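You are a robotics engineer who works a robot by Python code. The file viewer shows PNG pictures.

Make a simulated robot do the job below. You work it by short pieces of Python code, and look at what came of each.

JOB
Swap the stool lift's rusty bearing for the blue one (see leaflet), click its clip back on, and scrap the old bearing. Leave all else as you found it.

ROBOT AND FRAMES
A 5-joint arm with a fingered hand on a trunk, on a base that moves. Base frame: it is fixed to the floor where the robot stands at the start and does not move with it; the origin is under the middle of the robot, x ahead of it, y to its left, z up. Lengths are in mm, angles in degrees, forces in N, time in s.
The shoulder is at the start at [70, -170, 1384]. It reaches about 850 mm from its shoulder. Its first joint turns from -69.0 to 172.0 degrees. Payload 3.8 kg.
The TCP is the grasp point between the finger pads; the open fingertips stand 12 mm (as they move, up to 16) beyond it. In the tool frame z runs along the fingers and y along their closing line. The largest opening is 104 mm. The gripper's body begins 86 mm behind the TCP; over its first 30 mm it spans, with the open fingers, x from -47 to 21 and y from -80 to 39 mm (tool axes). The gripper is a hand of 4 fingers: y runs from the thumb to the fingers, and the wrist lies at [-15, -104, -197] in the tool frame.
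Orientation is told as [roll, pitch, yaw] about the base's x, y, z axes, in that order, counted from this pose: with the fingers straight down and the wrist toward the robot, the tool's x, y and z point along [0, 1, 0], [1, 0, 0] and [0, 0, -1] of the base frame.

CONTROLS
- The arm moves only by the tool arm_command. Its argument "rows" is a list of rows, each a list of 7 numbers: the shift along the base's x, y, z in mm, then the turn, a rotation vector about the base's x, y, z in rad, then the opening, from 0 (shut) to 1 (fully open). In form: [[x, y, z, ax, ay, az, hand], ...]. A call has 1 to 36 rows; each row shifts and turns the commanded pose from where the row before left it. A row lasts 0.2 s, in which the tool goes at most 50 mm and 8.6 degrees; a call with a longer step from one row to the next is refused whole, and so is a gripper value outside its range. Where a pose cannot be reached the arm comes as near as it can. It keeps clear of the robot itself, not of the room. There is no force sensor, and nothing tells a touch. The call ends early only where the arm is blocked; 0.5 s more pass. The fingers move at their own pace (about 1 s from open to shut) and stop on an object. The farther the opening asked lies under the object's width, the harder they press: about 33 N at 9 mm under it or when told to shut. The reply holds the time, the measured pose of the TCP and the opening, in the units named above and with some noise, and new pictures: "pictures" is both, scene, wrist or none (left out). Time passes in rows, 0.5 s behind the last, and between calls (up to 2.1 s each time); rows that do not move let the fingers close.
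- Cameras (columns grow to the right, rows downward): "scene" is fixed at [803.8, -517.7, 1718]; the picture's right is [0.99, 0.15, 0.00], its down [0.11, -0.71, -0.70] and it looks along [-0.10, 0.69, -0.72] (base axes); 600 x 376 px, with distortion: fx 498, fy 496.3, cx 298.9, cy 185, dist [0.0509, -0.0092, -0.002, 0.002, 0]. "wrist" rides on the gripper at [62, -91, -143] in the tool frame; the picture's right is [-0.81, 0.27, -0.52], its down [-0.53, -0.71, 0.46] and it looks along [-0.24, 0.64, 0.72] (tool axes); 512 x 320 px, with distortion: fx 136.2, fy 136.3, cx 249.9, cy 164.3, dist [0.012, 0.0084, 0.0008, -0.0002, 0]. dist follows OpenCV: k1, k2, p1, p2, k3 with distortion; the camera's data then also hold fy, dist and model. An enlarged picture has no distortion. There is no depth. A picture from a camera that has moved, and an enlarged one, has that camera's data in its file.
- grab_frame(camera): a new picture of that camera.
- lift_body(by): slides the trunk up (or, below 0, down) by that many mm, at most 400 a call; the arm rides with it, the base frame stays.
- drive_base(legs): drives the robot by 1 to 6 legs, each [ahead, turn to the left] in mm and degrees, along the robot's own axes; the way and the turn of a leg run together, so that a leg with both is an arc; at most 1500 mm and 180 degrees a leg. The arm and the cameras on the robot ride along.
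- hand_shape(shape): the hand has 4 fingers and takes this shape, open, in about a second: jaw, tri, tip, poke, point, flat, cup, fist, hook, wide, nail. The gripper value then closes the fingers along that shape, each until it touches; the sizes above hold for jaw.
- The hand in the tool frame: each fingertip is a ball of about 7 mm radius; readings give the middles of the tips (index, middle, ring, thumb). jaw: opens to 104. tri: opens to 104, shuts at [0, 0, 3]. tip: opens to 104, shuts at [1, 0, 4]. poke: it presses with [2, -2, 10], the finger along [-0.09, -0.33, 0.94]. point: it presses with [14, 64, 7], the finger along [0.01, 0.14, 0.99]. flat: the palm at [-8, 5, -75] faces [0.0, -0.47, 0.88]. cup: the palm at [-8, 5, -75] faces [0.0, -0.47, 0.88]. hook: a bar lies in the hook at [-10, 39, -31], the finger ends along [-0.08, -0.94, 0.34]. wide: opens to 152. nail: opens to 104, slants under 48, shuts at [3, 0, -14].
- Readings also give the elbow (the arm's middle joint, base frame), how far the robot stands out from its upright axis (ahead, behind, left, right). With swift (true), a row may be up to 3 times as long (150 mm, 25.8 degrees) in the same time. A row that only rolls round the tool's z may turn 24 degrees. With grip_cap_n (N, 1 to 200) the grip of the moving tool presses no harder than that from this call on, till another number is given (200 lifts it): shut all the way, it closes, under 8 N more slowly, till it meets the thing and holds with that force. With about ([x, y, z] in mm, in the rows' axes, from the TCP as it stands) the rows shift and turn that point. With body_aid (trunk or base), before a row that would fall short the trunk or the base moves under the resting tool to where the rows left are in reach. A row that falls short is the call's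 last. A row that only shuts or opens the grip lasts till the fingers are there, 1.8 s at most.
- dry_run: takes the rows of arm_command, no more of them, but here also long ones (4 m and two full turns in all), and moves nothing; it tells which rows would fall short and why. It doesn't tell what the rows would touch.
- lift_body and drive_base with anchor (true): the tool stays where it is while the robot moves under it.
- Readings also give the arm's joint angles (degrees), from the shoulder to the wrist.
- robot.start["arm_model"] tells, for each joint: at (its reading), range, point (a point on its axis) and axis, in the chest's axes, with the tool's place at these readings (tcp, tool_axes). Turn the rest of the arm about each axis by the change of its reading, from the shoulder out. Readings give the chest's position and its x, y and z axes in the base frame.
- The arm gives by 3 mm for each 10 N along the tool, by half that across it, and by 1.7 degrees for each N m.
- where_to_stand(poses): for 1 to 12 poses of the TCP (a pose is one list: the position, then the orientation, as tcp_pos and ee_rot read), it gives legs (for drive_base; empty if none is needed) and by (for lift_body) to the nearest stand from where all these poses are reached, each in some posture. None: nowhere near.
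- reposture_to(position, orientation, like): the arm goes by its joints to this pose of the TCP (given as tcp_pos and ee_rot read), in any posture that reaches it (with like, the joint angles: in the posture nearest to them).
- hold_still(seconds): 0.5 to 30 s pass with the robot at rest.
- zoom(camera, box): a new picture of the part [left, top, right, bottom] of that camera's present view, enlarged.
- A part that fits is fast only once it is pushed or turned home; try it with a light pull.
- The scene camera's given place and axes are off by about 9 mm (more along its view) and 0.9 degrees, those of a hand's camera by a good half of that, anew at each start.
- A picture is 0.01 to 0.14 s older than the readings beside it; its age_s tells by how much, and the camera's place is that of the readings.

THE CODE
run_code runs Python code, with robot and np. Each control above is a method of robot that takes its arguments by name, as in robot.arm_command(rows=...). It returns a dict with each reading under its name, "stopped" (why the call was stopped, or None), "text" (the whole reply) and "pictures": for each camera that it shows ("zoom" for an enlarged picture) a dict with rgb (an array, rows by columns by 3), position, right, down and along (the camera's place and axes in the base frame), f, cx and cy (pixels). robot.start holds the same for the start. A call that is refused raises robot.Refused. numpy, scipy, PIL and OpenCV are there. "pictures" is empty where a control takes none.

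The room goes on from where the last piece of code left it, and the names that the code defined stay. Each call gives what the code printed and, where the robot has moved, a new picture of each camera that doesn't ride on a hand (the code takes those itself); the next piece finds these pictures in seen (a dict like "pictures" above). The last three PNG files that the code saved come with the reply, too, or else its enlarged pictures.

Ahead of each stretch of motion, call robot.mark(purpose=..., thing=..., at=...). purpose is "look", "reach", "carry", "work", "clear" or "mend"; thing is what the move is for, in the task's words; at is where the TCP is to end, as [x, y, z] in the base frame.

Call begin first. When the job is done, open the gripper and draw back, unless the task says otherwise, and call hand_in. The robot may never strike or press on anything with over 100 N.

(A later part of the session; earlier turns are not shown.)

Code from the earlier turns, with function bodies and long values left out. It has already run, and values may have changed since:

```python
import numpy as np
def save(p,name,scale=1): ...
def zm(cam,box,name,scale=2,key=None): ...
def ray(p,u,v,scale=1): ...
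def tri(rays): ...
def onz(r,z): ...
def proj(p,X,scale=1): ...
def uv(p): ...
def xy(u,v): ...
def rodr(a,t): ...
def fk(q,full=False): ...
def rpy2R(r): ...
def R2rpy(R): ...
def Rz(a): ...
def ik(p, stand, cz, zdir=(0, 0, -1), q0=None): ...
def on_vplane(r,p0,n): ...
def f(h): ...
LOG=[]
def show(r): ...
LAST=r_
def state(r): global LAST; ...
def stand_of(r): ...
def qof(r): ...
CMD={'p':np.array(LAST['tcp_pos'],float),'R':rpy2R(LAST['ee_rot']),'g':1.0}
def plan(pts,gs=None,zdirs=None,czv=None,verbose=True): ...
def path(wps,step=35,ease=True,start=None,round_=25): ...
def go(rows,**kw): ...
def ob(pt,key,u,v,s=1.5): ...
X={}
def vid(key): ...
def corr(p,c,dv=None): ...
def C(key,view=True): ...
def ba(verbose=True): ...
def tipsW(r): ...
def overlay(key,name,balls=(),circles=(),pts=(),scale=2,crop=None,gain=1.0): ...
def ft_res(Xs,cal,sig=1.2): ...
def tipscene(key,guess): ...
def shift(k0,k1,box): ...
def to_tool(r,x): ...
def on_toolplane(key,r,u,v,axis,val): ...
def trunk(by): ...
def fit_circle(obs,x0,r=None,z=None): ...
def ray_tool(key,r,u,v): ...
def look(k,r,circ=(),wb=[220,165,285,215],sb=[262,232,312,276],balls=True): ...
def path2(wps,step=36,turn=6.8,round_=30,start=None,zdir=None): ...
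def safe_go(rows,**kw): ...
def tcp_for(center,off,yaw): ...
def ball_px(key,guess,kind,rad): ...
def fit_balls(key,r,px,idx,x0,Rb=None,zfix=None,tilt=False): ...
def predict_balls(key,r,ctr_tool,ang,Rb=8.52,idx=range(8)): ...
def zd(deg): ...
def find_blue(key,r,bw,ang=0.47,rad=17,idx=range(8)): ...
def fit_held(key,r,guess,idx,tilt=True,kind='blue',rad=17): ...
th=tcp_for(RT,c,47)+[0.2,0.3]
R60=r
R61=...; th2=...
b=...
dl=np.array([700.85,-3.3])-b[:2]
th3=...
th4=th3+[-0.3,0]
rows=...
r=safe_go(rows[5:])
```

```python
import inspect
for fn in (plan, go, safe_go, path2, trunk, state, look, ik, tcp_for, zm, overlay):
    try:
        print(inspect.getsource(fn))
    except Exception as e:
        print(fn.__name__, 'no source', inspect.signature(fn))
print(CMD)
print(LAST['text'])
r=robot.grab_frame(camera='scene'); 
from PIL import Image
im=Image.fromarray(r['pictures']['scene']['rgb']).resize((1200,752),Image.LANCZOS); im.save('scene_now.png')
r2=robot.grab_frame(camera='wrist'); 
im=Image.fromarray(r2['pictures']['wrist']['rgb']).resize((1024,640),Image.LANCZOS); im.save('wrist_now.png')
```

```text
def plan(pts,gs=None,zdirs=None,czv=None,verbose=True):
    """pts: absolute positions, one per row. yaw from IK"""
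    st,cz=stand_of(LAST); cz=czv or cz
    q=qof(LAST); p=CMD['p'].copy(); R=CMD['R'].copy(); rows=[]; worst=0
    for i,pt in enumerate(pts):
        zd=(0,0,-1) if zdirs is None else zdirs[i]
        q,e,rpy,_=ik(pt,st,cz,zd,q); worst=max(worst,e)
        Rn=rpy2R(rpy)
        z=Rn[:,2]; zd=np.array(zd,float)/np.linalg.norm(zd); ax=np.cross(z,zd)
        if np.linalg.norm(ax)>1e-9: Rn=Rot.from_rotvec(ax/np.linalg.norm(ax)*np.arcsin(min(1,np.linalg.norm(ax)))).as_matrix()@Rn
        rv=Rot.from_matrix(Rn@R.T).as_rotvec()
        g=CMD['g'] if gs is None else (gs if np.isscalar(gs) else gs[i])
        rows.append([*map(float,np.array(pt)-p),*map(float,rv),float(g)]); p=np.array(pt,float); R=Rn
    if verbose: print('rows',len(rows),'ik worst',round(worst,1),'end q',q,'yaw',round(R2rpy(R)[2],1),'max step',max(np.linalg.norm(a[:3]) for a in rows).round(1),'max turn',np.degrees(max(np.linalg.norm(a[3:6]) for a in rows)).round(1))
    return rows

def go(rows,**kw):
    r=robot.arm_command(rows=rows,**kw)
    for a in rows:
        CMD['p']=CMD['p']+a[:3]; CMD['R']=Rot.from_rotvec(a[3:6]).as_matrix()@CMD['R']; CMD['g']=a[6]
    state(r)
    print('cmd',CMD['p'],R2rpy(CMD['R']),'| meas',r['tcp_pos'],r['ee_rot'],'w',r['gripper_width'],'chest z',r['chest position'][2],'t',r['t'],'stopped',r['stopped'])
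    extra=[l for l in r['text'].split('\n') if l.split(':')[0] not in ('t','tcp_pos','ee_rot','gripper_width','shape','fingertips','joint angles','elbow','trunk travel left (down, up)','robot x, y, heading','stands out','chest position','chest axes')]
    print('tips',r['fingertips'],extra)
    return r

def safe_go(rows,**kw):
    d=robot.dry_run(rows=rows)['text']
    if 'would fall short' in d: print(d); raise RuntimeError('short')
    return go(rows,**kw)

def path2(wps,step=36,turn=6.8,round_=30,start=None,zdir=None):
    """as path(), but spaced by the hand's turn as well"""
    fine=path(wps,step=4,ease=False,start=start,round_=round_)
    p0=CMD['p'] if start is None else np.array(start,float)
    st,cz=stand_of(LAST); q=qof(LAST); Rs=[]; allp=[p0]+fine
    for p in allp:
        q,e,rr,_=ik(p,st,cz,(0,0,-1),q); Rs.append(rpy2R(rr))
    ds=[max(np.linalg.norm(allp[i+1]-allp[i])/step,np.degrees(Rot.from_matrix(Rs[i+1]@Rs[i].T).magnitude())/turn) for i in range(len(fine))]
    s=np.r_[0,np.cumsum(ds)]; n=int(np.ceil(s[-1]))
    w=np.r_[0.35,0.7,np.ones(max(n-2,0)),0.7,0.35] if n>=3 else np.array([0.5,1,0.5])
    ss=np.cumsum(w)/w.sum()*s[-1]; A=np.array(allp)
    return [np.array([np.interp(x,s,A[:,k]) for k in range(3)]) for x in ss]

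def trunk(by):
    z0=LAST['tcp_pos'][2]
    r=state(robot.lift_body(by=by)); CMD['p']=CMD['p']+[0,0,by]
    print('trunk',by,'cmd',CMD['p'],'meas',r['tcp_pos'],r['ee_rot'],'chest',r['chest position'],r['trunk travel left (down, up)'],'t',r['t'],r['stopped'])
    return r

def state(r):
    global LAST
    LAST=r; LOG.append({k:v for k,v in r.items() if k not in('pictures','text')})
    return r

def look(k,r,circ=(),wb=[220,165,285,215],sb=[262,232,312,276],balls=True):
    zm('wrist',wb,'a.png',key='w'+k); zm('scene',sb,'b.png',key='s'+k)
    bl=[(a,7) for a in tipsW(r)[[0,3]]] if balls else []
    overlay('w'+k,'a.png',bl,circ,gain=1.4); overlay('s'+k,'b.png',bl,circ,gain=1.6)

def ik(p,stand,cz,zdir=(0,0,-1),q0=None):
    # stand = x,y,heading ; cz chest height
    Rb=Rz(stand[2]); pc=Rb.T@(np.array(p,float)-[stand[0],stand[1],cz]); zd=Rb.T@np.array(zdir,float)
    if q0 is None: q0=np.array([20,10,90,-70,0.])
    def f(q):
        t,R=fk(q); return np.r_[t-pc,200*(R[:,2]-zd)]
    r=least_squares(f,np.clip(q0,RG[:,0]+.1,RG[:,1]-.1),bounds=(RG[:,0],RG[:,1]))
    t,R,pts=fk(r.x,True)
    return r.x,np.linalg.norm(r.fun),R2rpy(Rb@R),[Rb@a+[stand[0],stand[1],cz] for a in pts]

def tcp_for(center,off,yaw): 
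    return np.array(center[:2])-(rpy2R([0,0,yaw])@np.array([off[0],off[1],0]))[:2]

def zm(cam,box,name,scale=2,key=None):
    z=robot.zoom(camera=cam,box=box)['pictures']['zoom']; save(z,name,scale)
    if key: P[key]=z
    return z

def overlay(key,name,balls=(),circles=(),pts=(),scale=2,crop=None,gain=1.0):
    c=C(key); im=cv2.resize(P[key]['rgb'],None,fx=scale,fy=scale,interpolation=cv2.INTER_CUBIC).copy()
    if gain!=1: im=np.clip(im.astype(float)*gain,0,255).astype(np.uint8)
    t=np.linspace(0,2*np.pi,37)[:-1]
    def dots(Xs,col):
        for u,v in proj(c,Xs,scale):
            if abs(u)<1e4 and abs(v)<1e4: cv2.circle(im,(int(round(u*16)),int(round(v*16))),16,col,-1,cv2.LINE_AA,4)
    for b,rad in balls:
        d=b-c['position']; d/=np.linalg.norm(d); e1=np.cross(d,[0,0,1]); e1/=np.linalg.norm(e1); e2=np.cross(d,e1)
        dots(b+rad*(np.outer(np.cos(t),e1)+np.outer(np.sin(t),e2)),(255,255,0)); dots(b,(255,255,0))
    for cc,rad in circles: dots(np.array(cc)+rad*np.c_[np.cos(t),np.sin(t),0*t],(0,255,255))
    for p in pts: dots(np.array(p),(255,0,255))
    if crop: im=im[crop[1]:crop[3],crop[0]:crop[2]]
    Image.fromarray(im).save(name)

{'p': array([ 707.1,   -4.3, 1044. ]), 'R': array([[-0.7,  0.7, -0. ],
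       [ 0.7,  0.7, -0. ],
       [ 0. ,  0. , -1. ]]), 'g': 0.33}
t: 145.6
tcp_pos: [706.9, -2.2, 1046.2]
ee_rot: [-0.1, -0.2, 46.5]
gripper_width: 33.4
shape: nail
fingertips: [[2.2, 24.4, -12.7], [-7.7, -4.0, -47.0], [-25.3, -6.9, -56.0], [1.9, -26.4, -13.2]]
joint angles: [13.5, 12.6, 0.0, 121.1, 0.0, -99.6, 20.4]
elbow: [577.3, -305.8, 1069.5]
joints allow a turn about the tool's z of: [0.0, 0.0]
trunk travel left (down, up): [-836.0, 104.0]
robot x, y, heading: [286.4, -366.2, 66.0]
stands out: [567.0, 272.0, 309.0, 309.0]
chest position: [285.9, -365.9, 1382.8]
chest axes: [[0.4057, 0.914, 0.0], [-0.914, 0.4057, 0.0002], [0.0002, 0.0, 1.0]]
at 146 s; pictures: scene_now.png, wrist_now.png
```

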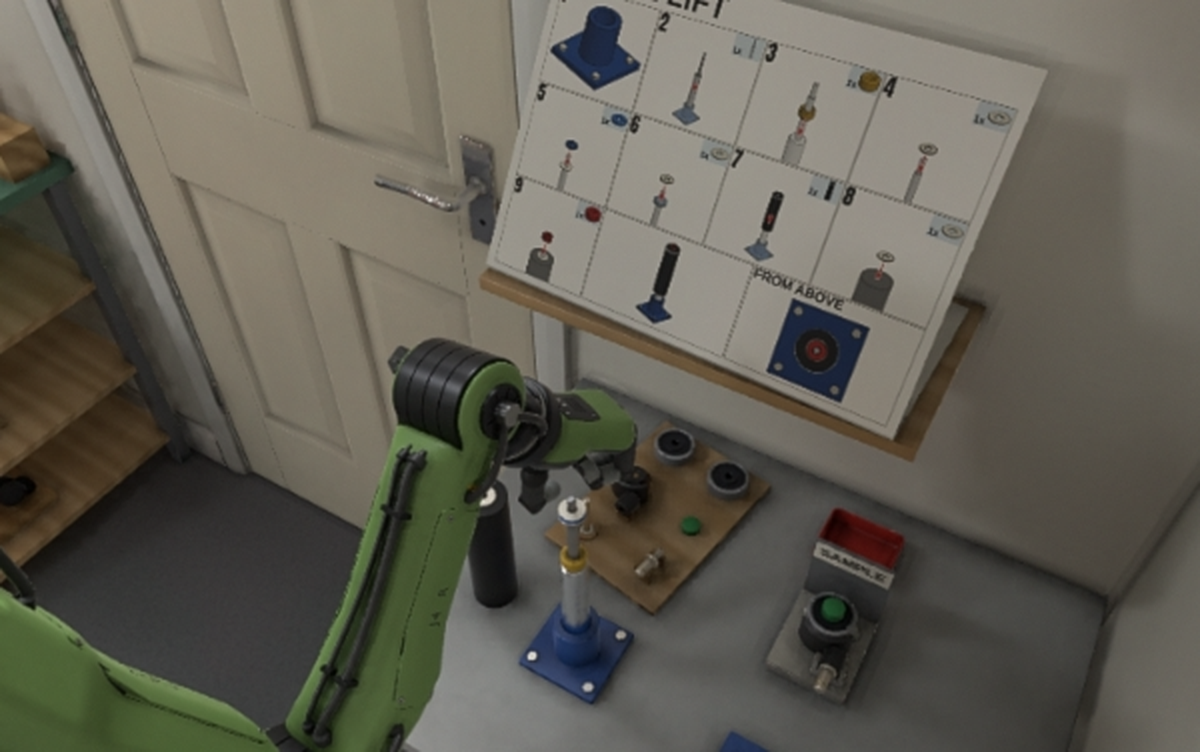

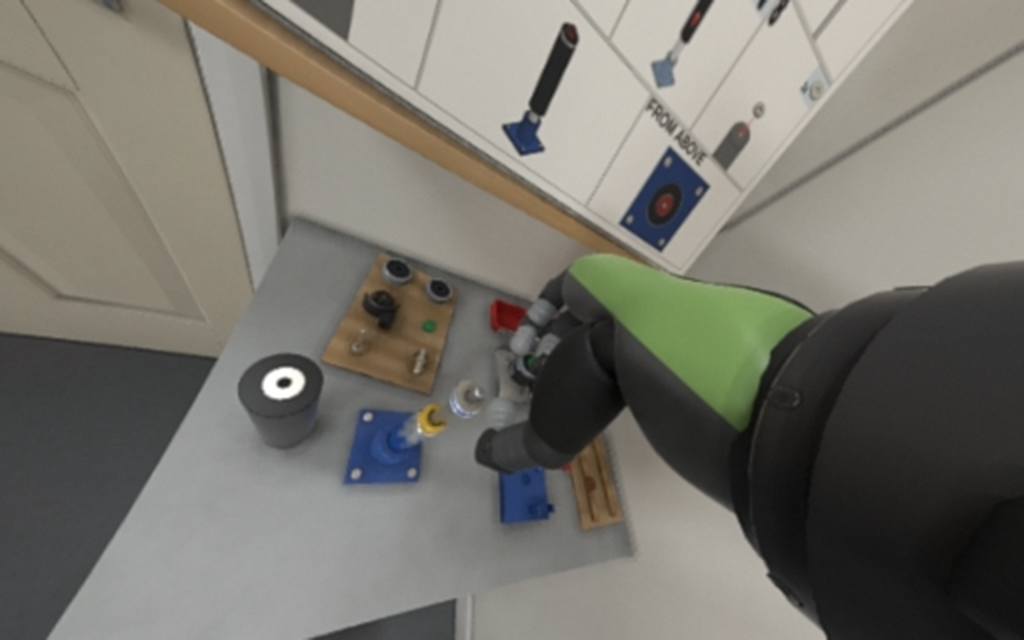

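```python
zm('wrist',[105,160,185,230],'a.png',key='w40'); zm('scene',[222,228,272,312],'b.png',key='s40')
circ=[((597,62,930.5),24.3),((597,62,932),12.35),((597,62,760.3),24.3)]
overlay('w40','a.png',[],circ,gain=1.3); overlay('s40','b.png',[],circ,gain=1.8)
print(X)
```

```text
{'A': array([656.6, -21.3, 772.9]), 'B': array([719.8, -46.5, 772.9]), 'C': array([745.1,  16.6, 772.9]), 'D': array([681.8,  41.8, 772.9]), 'L0': array([ 894.2,  101.5, 1135.4]), 'L1': array([ 875.7,  123.7, 1157.8]), 'L2': array([ 923. ,  102.7, 1157.7]), 'L3': array([ 865.1,   99.9, 1113.3]), 'L4': array([ 912.4,   79. , 1113. ]), 'L5': array([ 935.9,  133.8, 1215.4]), 'L6': array([ 739.1,  157.3, 1116. ]), 'L7': array([ 789.9,  175. , 1179. ]), 'bc1': array([895.5, 244.5, 769.9]), 'bc2': array([761.2, 330.4, 766.6]), 'brg': array([1093.2, -136.6,  778.7]), 'fork': array([734.6, 216.3, 794.4]), 'green': array([805.9, 166.6, 778. ]), 'jc': array([ 830.5, -162.4,  774.4]), 'jig': array([ 888. , -125.9,  777. ]), 'pin': array([687.5, 145.9, 827.6]), 'rk3': array([1077.5, -278.4,  766.7]), 'rk4': array([ 973.9, -244. ,  766.7]), 'tip': array([ 700.7,   -2.9, 1028.5]), 'wh1': array([775.7, 278.6, 787.7]), 'wh2': array([843.6, 236.3, 787.7]), 'fr': array([1053.5, -259.8,  772.8]), 'nr': array([1007.4, -244.8,  772.1]), 'rk1': array([1026.4,  -84.2,  766.9]), 'rk2': array([1130.1, -118. ,  766.6]), 'clip': array([ 993.5, -143.5,  770.2]), 'f1': array([1103.9, -119.5,  775.1]), 'f2': array([1094.7, -116.7,  773.5]), 'n1': array([1056.7, -104. ,  773.9]), 'n2': array([1046.7, -101.1,  772.8])}
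at 146 s; pictures: a.png, b.png
```

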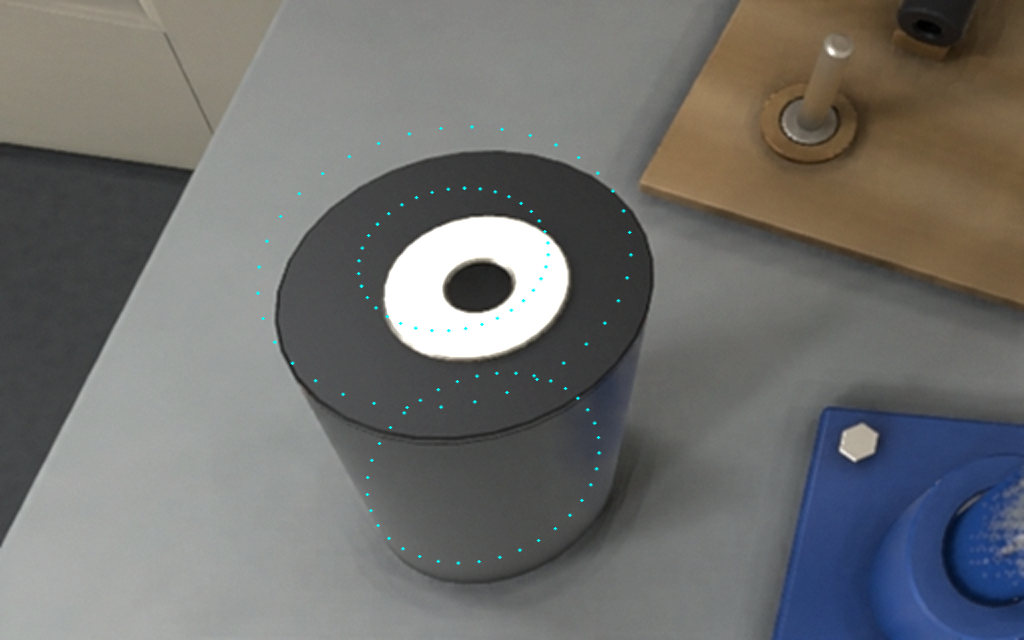

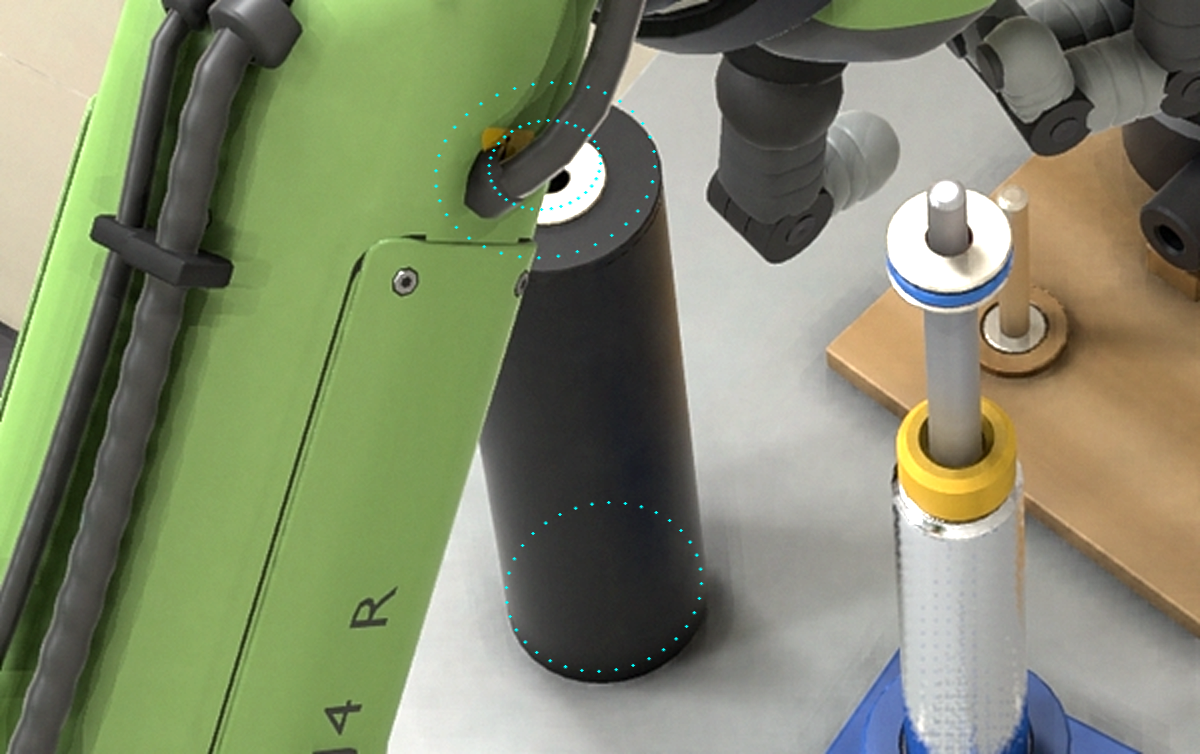

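```python
print(tri([ray(C('w40'),479,286,2),ray(C('s40'),551,177,2)]))
obs=[('w40',u,v) for u,v in [(277,315),(300,238),(370,180),(490,151),(590,176),(652,270),(620,362),(530,418),(430,437),(330,408)]]
print(fit_circle(obs,[598,58,930.5,24.3],r=24.3))
print(fit_circle(obs,[598,58,930.5,24.3],z=930.5))
obs2=[('s40',u,v) for u,v in [(612,104),(645,130),(663,178),(645,228),(600,260),(550,269)]]
print(fit_circle(obs2,[598,58,930.5,24.3],r=24.3,z=930.5))
obs3=[('s40',u,v) for u,v in [(510,620),(540,665),(600,683),(660,668),(700,625)]]
print(fit_circle(obs3,[598,58,760.3,24.3],r=24.3,z=760.3))
print(fit_circle(obs+obs2,[598,58,930.5,24.3]))
print('pin',proj(C('w40'),X['pin'],2), 'D',proj(C('w40'),X['D'],2))
print(onz(ray(C('s40'),946,190,2),1028.4))
```

```text
(array([599.9,  55.4, 936. ]), [np.float64(0.5156952542828497), np.float64(0.5156952542828528)])
(array([599.2,  55.7, 934. ,  24.3]), np.float64(0.49663858789774906))
(array([599.2,  56.8, 930.5,  24.6]), np.float64(0.5058149563438157))
(array([599.7,  58.7, 930.5,  24.3]), np.float64(0.4489332563722357))
(array([598.9,  58.5, 760.3,  24.3]), np.float64(0.33119679488193654))
(array([599.6,  56. , 933.7,  24.5]), np.float64(0.912605060908291))
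pin [[836.2  36.6]] D [[856.1 434.1]]
[ 700.8   -3.2 1028.4]
at 146 s; pictures: none, as the robot has not moved
```

```python
obsw=[('w40',u,v) for u,v in [(384,298),(398,256),(440,224),(490,215),(540,229),(569,275),(555,318),(510,351),(460,360),(410,343)]]
print(fit_circle(obsw,[598,58,935.6,12.35],z=935.5))
print(fit_circle(obs,[598,58,933.9,24.3],z=933.9))
z=zm('wrist',[130,180,155,203],'a.png',key='w41')
for q in LOG:
    if q.get('shape')=='tri' and 40<q['t']<75: print(q['t'],q['tcp_pos'],q['ee_rot'],q['gripper_width'],q['fingertips'],q['chest position'][2])
```

```text
(array([599.5,  55.3, 935.6,  12.1]), np.float64(0.19583949811129386))
(array([599.2,  55.7, 933.9,  24.3]), np.float64(0.49913867398738887))
41.4 [701.1, -2.6, 1051.1] [-0.1, -0.1, 47.6] 71.6 [[8.9, 42.4, 4.4], [-8.8, 43.2, 4.0], [-25.4, -6.8, -54.8], [-0.1, -45.3, 2.7]] 1384.8
44.1 [699.6, -5.0, 1003.9] [0.1, -0.2, 49.0] 41.0 [[10.0, 29.3, 3.8], [-9.8, 26.5, 3.9], [-24.7, -6.4, -58.0], [0.8, -26.7, 2.7]] 1384.9
47.4 [700.1, -4.2, 1091.1] [-0.1, -0.2, 46.7] 39.1 [[8.9, 27.2, 4.1], [-9.4, 27.8, 3.8], [-25.0, -7.1, -54.6], [0.6, -27.7, 3.0]] 1384.8
50.3 [699.5, -4.2, 1002.6] [-0.1, -0.3, 49.2] 36.1 [[9.3, 26.2, 4.3], [-8.6, 24.1, 3.1], [-25.6, -6.8, -57.8], [-1.6, -27.1, 3.6]] 1383.5
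52.0 [700.4, -5.0, 1017.1] [-0.1, -0.1, 48.5] 34.3 [[9.7, 24.5, 3.6], [-9.0, 24.4, 4.0], [-26.2, -3.9, -66.4], [-1.5, -25.1, 2.6]] 1383.3
53.0 [700.6, -4.9, 1017.4] [-0.1, -0.1, 48.5] 34.3 [[9.7, 24.5, 3.6], [-9.0, 24.4, 4.0], [-26.2, -3.9, -66.4], [-1.5, -25.1, 2.6]] 1383.3
55.2 [703.8, -4.4, 1097.3] [-0.1, -0.1, 45.8] 34.4 [[9.7, 24.5, 3.6], [-9.0, 24.4, 4.0], [-26.2, -3.9, -66.4], [-1.5, -25.1, 2.6]] 1383.3
57.0 [703.5, -2.6, 1200.3] [-0.2, -0.1, 45.7] 34.4 [[9.7, 24.5, 3.6], [-9.0, 24.4, 4.0], [-26.2, -3.9, -66.4], [-1.5, -25.1, 2.6]] 1486.3
60.0 [603.9, 60.7, 1042.2] [-0.1, 0.2, 73.2] 34.4 [[9.7, 24.5, 3.6], [-9.0, 24.4, 4.0], [-26.2, -3.9, -66.4], [-1.5, -25.1, 2.6]] 1486.4
61.8 [601.8, 61.7, 939.3] [0.0, 0.1, 73.4] 34.4 [[9.7, 24.5, 3.6], [-9.0, 24.4, 4.0], [-26.2, -3.9, -66.4], [-1.5, -25.1, 2.6]] 1384.2
63.4 [601.9, 60.9, 928.0] [0.1, 0.1, 72.9] 34.1 [[10.7, 25.3, 4.2], [-9.4, 24.1, 3.3], [-26.2, -3.9, -66.4], [-2.1, -25.1, 2.8]] 1384.2
65.6 [600.8, 61.0, 974.6] [0.1, -0.1, 73.5] 72.3 [[8.3, 42.6, 4.1], [-9.5, 42.2, 3.7], [-24.5, -7.0, -56.3], [-0.5, -44.4, 2.8]] 1384.2
at 146 s; pictures: a.png
```

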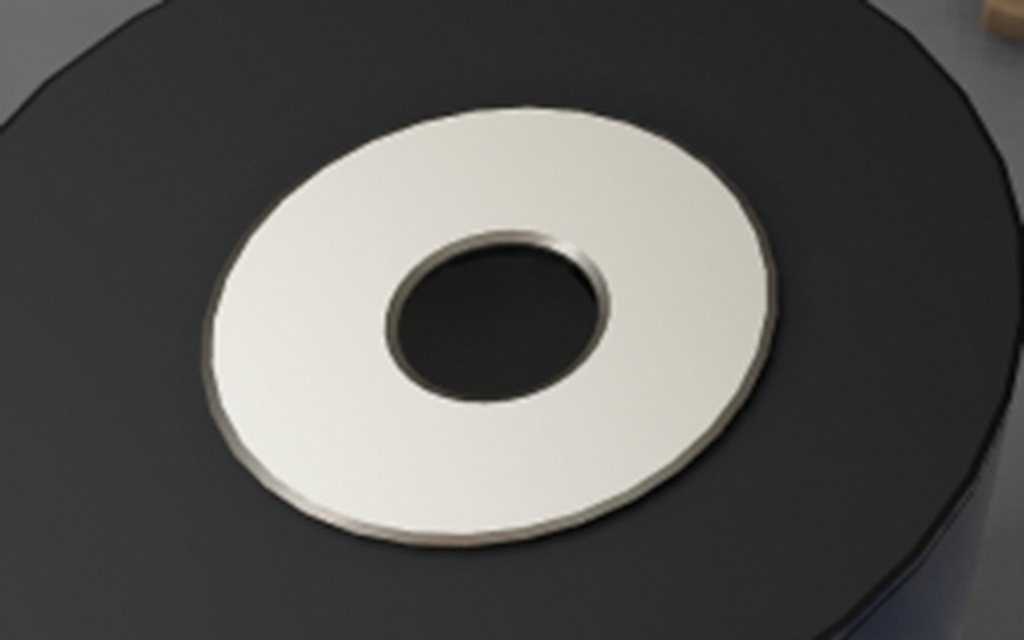

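```python
SC=np.array([599.4,57.5])
tg=tcp_for(SC,(1.2,0),73); print(tg)
robot.mark(purpose='reach',thing='sleeve with its top washer',at=[float(tg[0]),float(tg[1]),919.5])
r=state(robot.hand_shape(shape='tri')); CMD['g']=1.0
pts=path2([[655,26,1044],[tg[0],tg[1],1000],[tg[0],tg[1],945]],step=34,round_=35)
gs=np.interp(np.arange(len(pts)),[0,len(pts)-3],[0.95,0.66])
r=safe_go(plan(pts,gs))
look('42',r,[((599.4,57.5,931),24.3)],wb=[215,140,305,220],sb=[222,222,272,272])
```

```text
[600.5  57.1]
rows 8 ik worst 0.0 end q [  7.3  -5.1 107.3 -77.9  -8.4] yaw 73.4 max step 32.3 max turn 6.5
cmd [600.5  57.1 945. ] [ 0.   0.  73.4] | meas [601.1, 57.7, 947.4] [-0.1, -0.2, 73.5] w 68.8 chest z 1382.8 t 148.6 stopped None
tips [[7.8, 41.5, 4.3], [-8.4, 40.7, 4.1], [-24.8, -6.2, -55.1], [0.1, -42.0, 3.5]] ["joints allow a turn about the tool's z of: [0.0, 0.0]"]
at 149 s; pictures: scene, a.png, b.png
```

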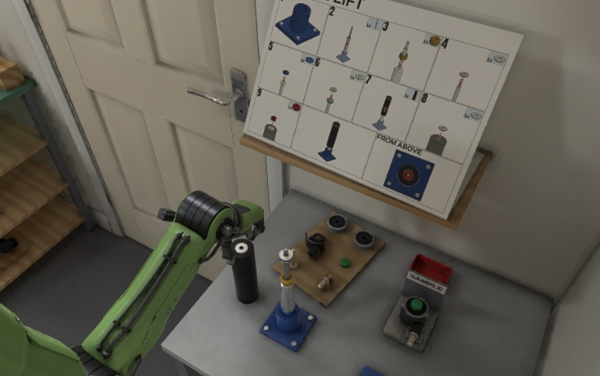

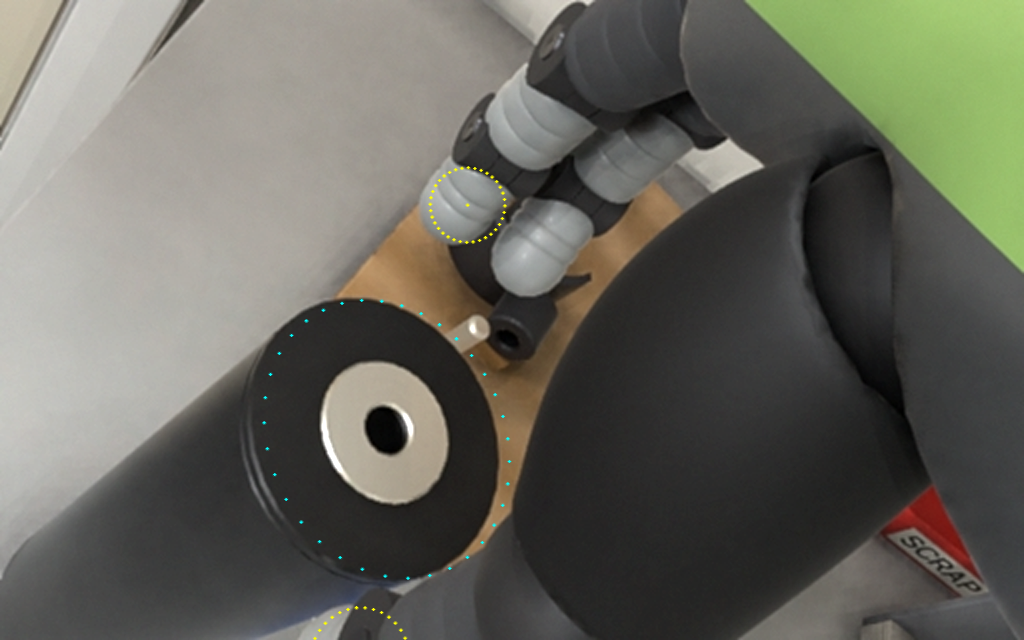

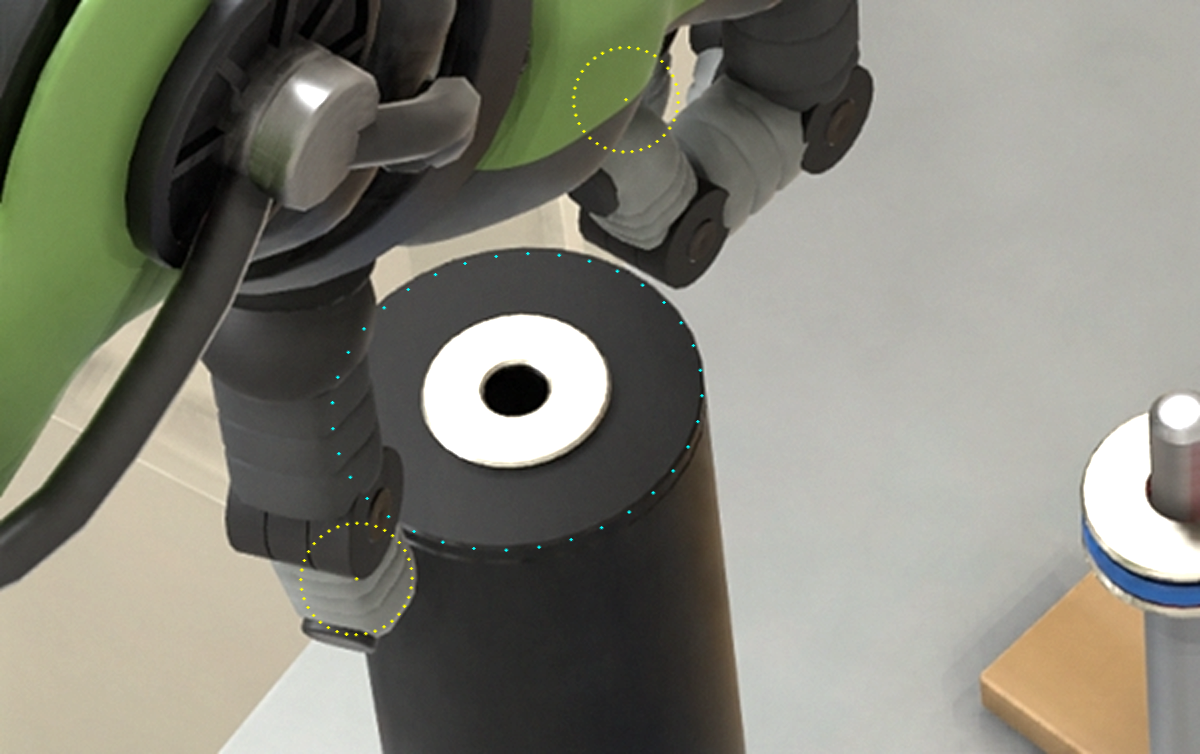

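```python
h,e=tri([ray(C('w42'),387,431,2),ray(C('s42'),516,389,2)]); print(h,e,to_tool(r,h))
obs=[('w42',u,v) for u,v in [(350,298),(410,310),(465,360),(498,450),(480,530),(435,572),(380,581),(310,551),(258,480),(252,380),(290,320)]]
c,e=fit_circle(obs,[599,57,931,24.3],r=24.3); print(c,e,to_tool(r,c[:3]))
ob2=[('s42',u,v) for u,v in [(400,285),(460,255),(540,247),(620,270),(680,320),(703,385),(680,460),(610,520),(520,549),(440,541)]]
c,e=fit_circle(ob2,[599,57,931,24.3],r=24.3,z=931.5); print(c,e,to_tool(r,c[:3]))
print(onz(ray(C('s42'),1178,410,2),1028.4))
```

```text
[598.7  58.1 930.8] [np.float64(0.8529614265109728), np.float64(0.8529614265109388)] [ 2.5 -0.3 16.6]
[595.7  55.9 933.1  24.3] 0.34583305952368804 [ 4.7 -3.3 14.3]
[599.2  57.7 931.   24.3] 0.8454295966388585 [ 1.9 -0.6 16.4]
[ 700.4   -3.5 1028.4]
at 149 s; pictures: none, as the robot has not moved
```

```python
pts=[[600.2,57.0,934],[600.1,57.0,923],[600.1,57.0,917.5]]
rows=plan(pts,[0.64,0.62,0.58])
rows+= [[0,0,0,0,0,0,0.28],[0,0,0,0,0,0,0.28]]
r=safe_go(rows,grip_cap_n=14) if False else go(rows,grip_cap_n=14)
look('43',r,[((599.3,57.6,931),24.3)],wb=[215,140,305,220],sb=[222,222,272,272])
```

```text
rows 3 ik worst 0.0 end q [  6.   -4.9 103.3 -72.5  -8.1] yaw 73.1 max step 11.0 max turn 0.1
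cmd [600.1  57.  917.5] [-0.   0.  73.1] | meas [600.5, 57.7, 918.0] [0.1, -0.2, 73.0] w 41.5 chest z 1382.8 t 151.1 stopped None
tips [[9.0, 29.2, 4.4], [-8.7, 28.3, 4.5], [-25.0, -6.5, -63.4], [-0.4, -29.2, 3.1]] ["joints allow a turn about the tool's z of: [0.0, 0.0]"]
at 151 s; pictures: scene, a.png, b.png
```

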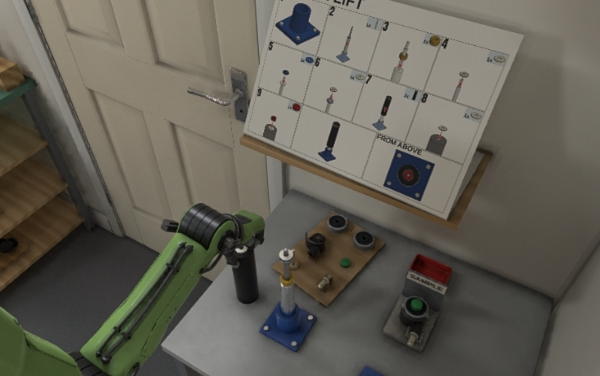

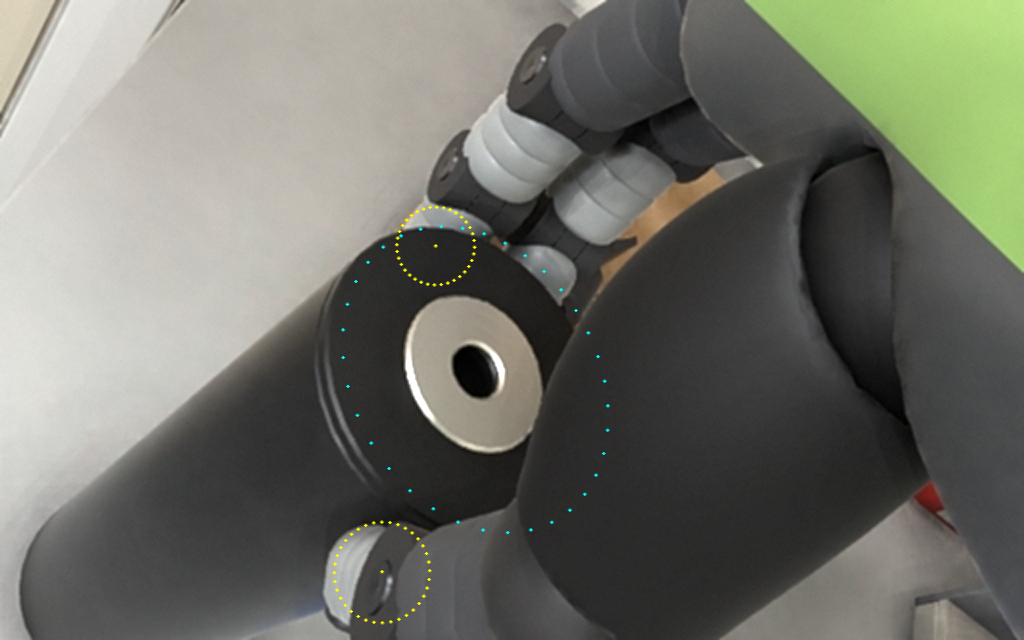

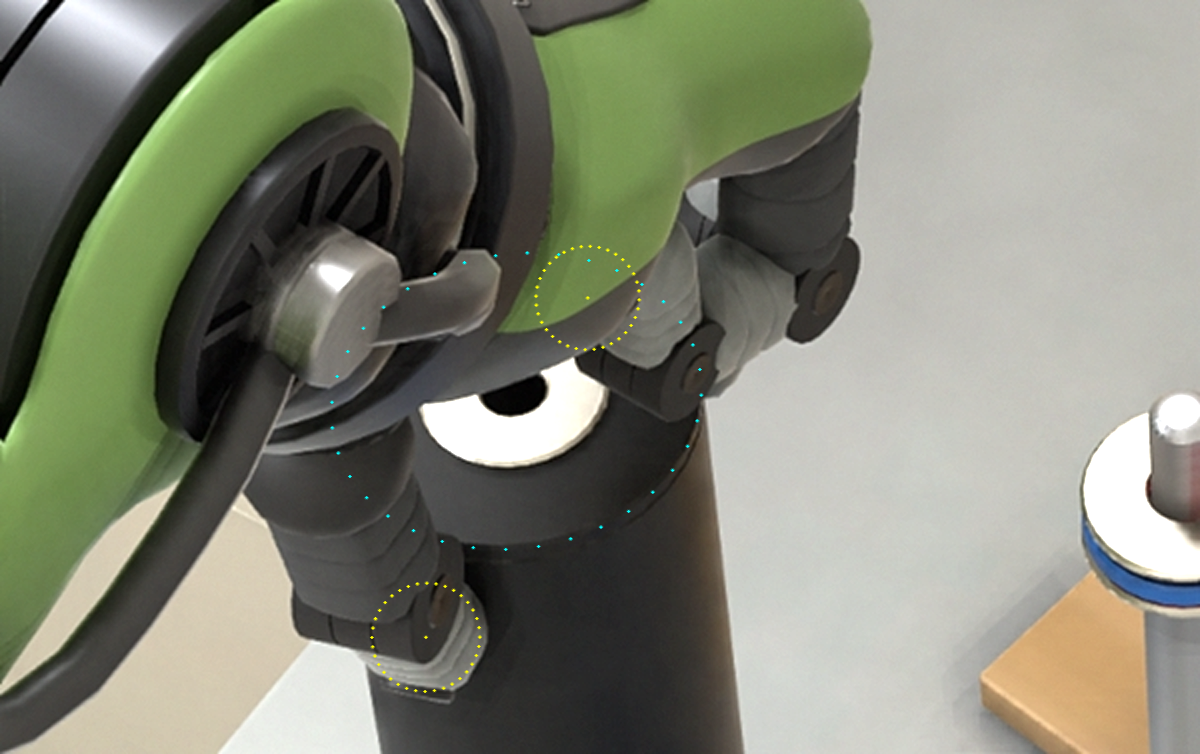

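```python
robot.mark(purpose='carry',thing='sleeve with its top washer, back onto the rod',at=[702,-4,1005])
rows=plan([[600.1,57.0,917.5],[600.1,57.0,920.5],[600.1,57.0,926.5],[600.1,57.0,933.5]],0.28)
r=go(rows)
look('44',r,[((599.3,57.6,947),24.3),((599.3,57.6,776),24.3)],wb=[215,140,305,220],sb=[212,222,282,312])
```

```text
rows 4 ik worst 0.0 end q [  6.6  -5.1 105.7 -75.7  -8.4] yaw 73.4 max step 7.0 max turn 0.1
cmd [600.1  57.  933.5] [ 0.   0.  73.4] | meas [600.7, 59.0, 936.3] [0.2, -0.1, 73.1] w 41.4 chest z 1382.8 t 152.3 stopped None
tips [[9.0, 28.2, 4.4], [-8.7, 28.3, 4.5], [-24.8, -5.3, -66.3], [-0.4, -29.2, 3.1]] ["joints allow a turn about the tool's z of: [0.0, 0.0]"]
at 152 s; pictures: scene, a.png, b.png
```

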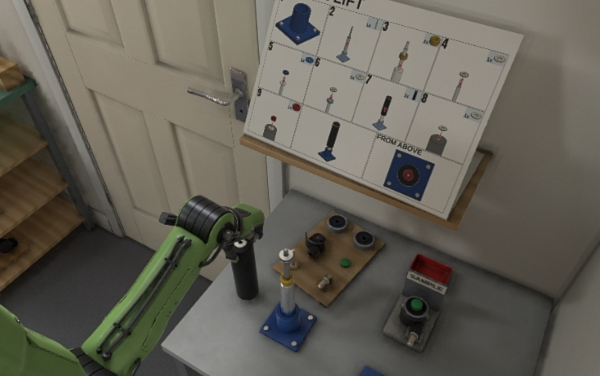

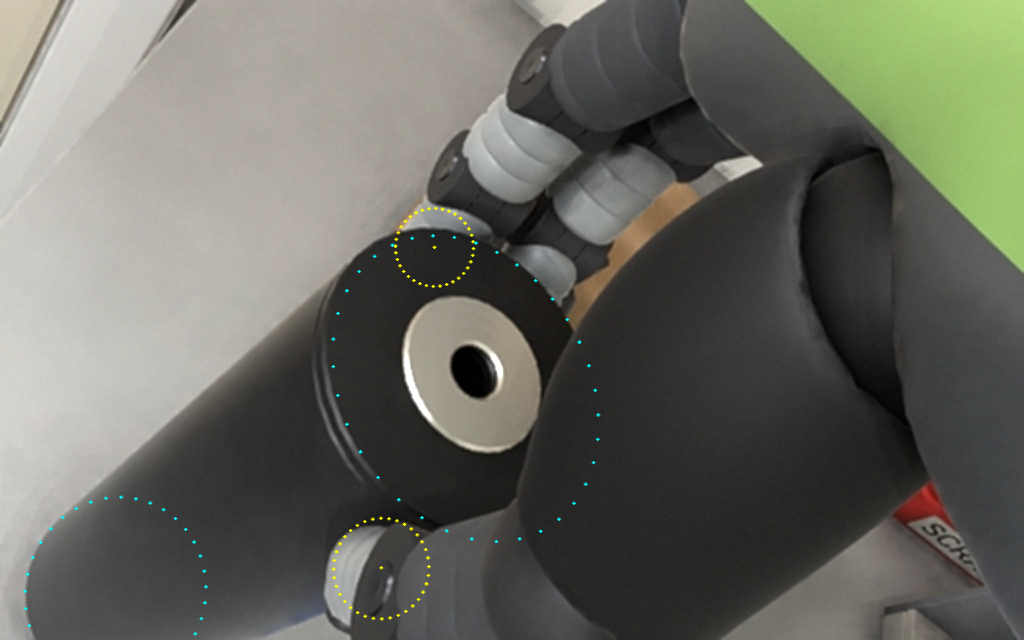

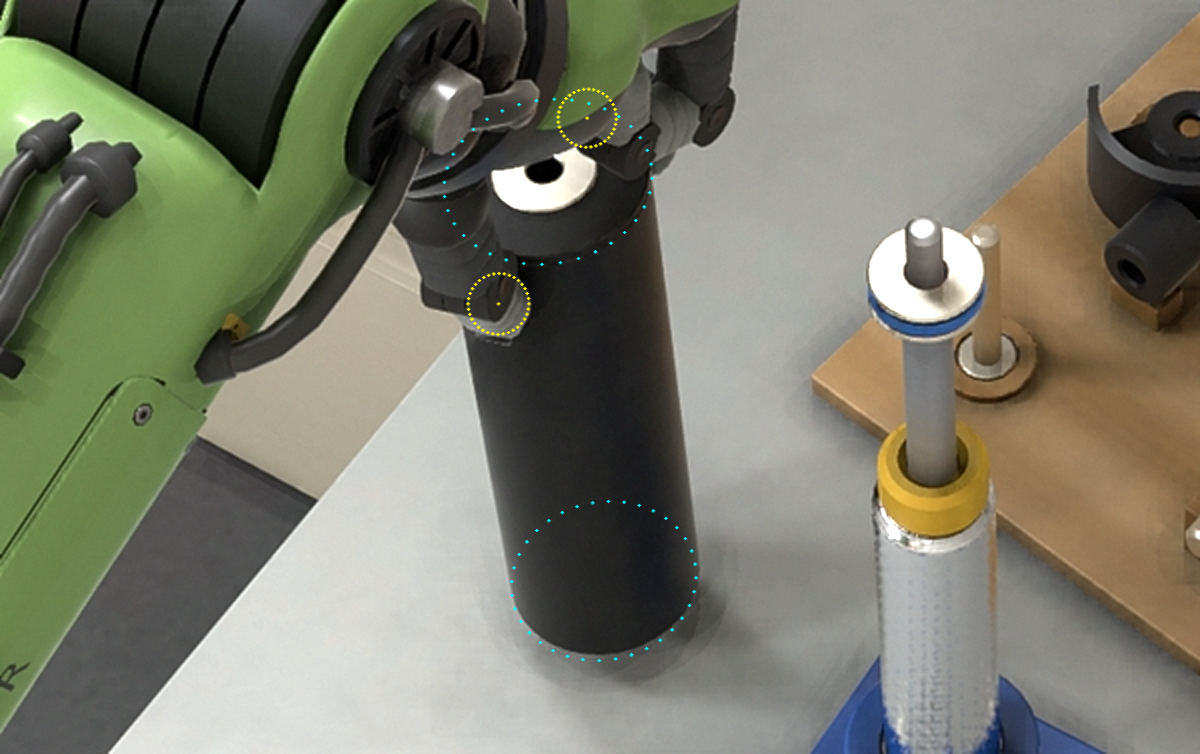

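```python
r=trunk(100)
tg=tcp_for((700.8,-3.3),(1.6,-0.4),46); print(tg)
pts=path2([[606,53,1150],[640,34,1198],[tg[0],tg[1],1198]],step=30,turn=5.5,round_=40)
for p in pts: print(np.round(p,1), round(np.hypot(p[0]-700.8,p[1]+3.3)), round(p[2]-158-1028.4))
rows=plan(pts,0.28)
print(robot.dry_run(rows=rows)['text'])
```

```text
trunk 100 cmd [ 600.1   57.  1033.5] meas [600.1, 58.4, 1034.1] [0.0, 0.0, 73.1] chest [285.0, -366.7, 1483.4] [-936.0, 4.0] t 154.0 None
[702.2  -4.1]
[ 600.6   56.7 1042.9] 117 -143
[ 601.5   56.  1061.8] 116 -125
[ 602.9   55.1 1088.7] 114 -98
[ 604.3   54.2 1115.7] 112 -71
[ 608.1   51.9 1142.2] 108 -44
[ 618.2   46.2 1166.4] 96 -20
[ 634.    37.2 1186.1] 78 0
[ 651.3   27.  1195.7] 58 9
[ 668.2   16.7 1198. ] 38 12
[ 685.     6.5 1198. ] 19 12
[ 696.5   -0.6 1198. ] 5 12
[ 702.2   -4.1 1198. ] 2 12
rows 12 ik worst 0.0 end q [  19.9   12.4  125.4 -110.4   19.6] yaw 45.9 max step 27.0 max turn 4.9
every row is in reach
fingertips at the last pose, as now bent (base frame): [[716.0, 23.0, 1196.0], [728.0, 10.0, 1196.0], [717.0, -25.0, 1266.0], [682.0, -24.0, 1197.0]]
at 154 s; pictures: scene
```

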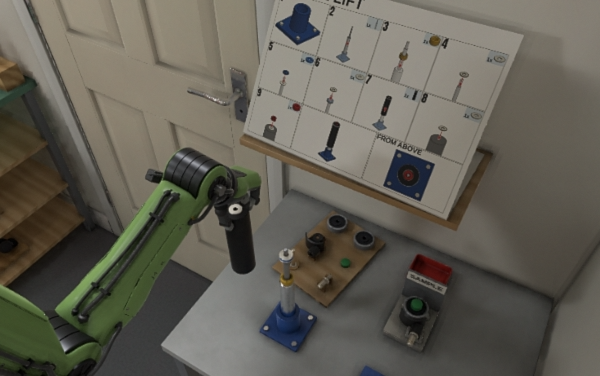

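```python
r=go(rows)
circ=[((700.8,-3.3,1211),24.3),((700.8,-3.3,1040),24.3)]
look('45',r,circ,wb=[200,140,305,240],sb=[232,160,332,285])
```

```text
cmd [ 702.2   -4.1 1198. ] [-0.   0.  45.9] | meas [703.3, -3.0, 1199.1] [0.1, 0.0, 45.9] w 41.0 chest z 1483.4 t 156.9 stopped None
tips [[9.0, 28.2, 4.4], [-9.0, 27.6, 3.0], [-24.8, -5.3, -66.3], [-0.4, -29.2, 3.1]] ["joints allow a turn about the tool's z of: [0.0, 0.0]"]
at 157 s; pictures: scene, a.png, b.png
```

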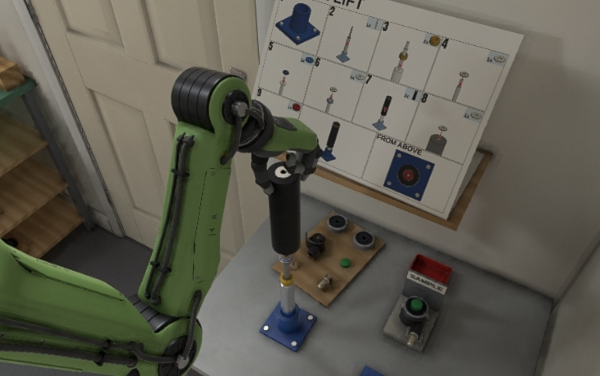

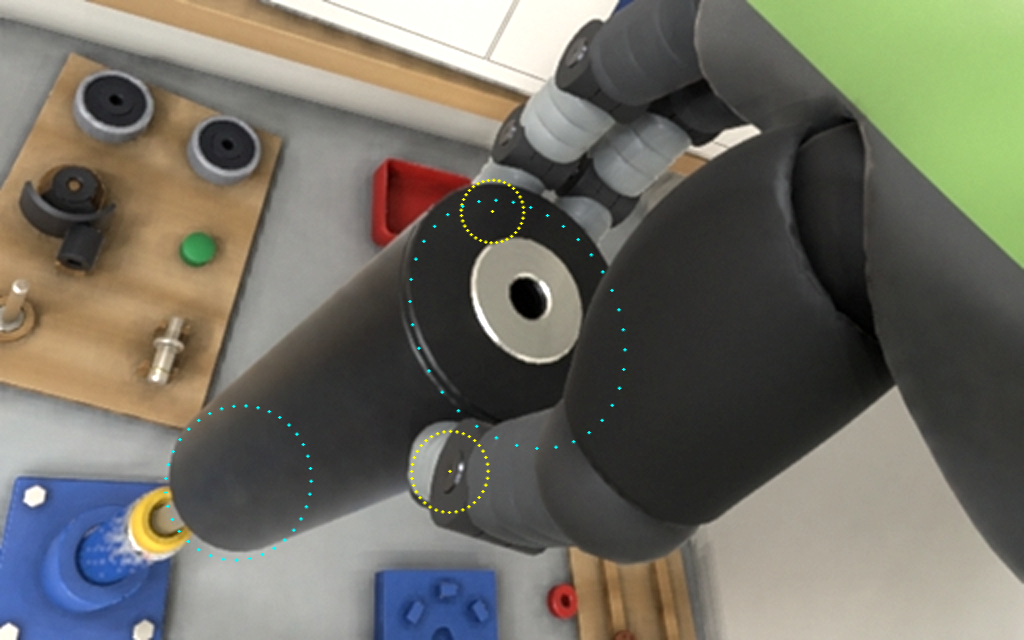

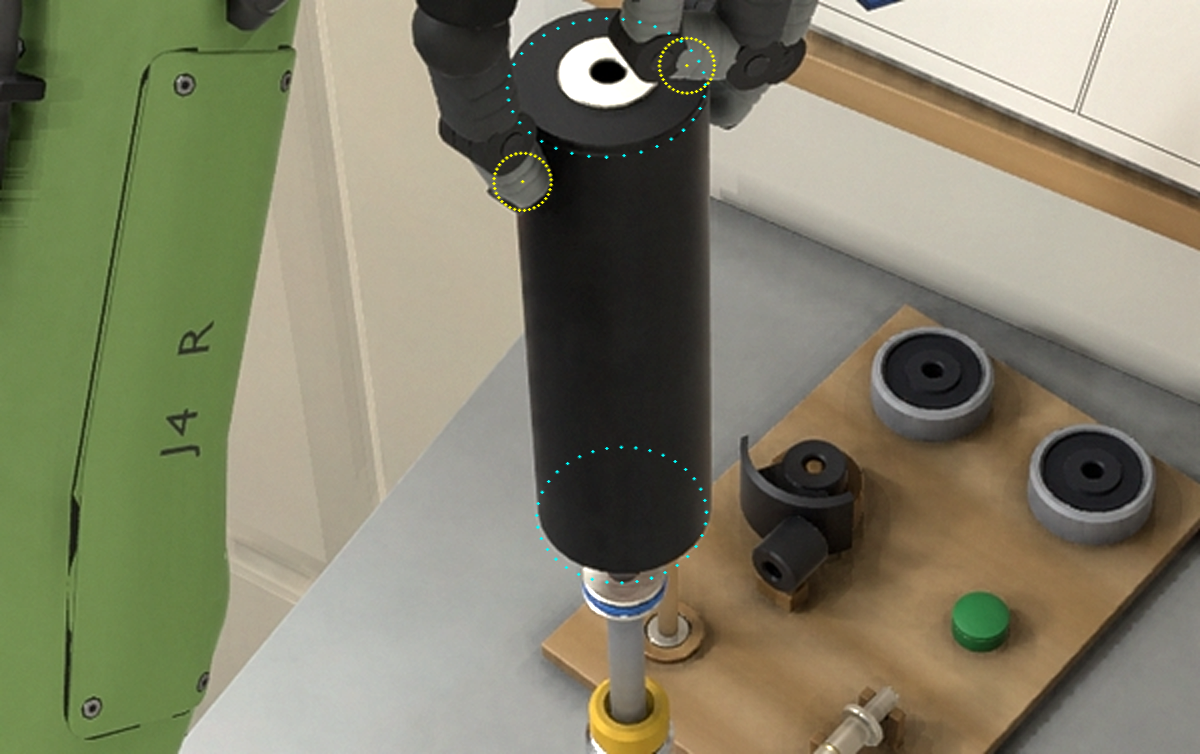

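```python
zm('scene',[265,230,305,270],'a.png',key='s46'); zm('scene',[263,155,303,195],'b.png',key='s47')
overlay('s46','a.png',[],[((700.8,-3.3,1041.4),24.3),((700.8,-3.3,1012.7),12.35)],gain=2.0)
overlay('s47','b.png',[],[((700.8,-3.3,1212.1),24.3),((700.8,-3.3,1213.7),12.35)],gain=2.0)
h,e=tri([ray(C('w45'),528,299,2),ray(C('s45'),607,70,2)]); print(h,e,to_tool(r,h))
```

```text
[ 700.7   -0.9 1214.1] [np.float64(0.06394481495303754), np.float64(0.06394481495311574)] [  3.3  -0.3 -15. ]
at 157 s; pictures: a.png, b.png
```

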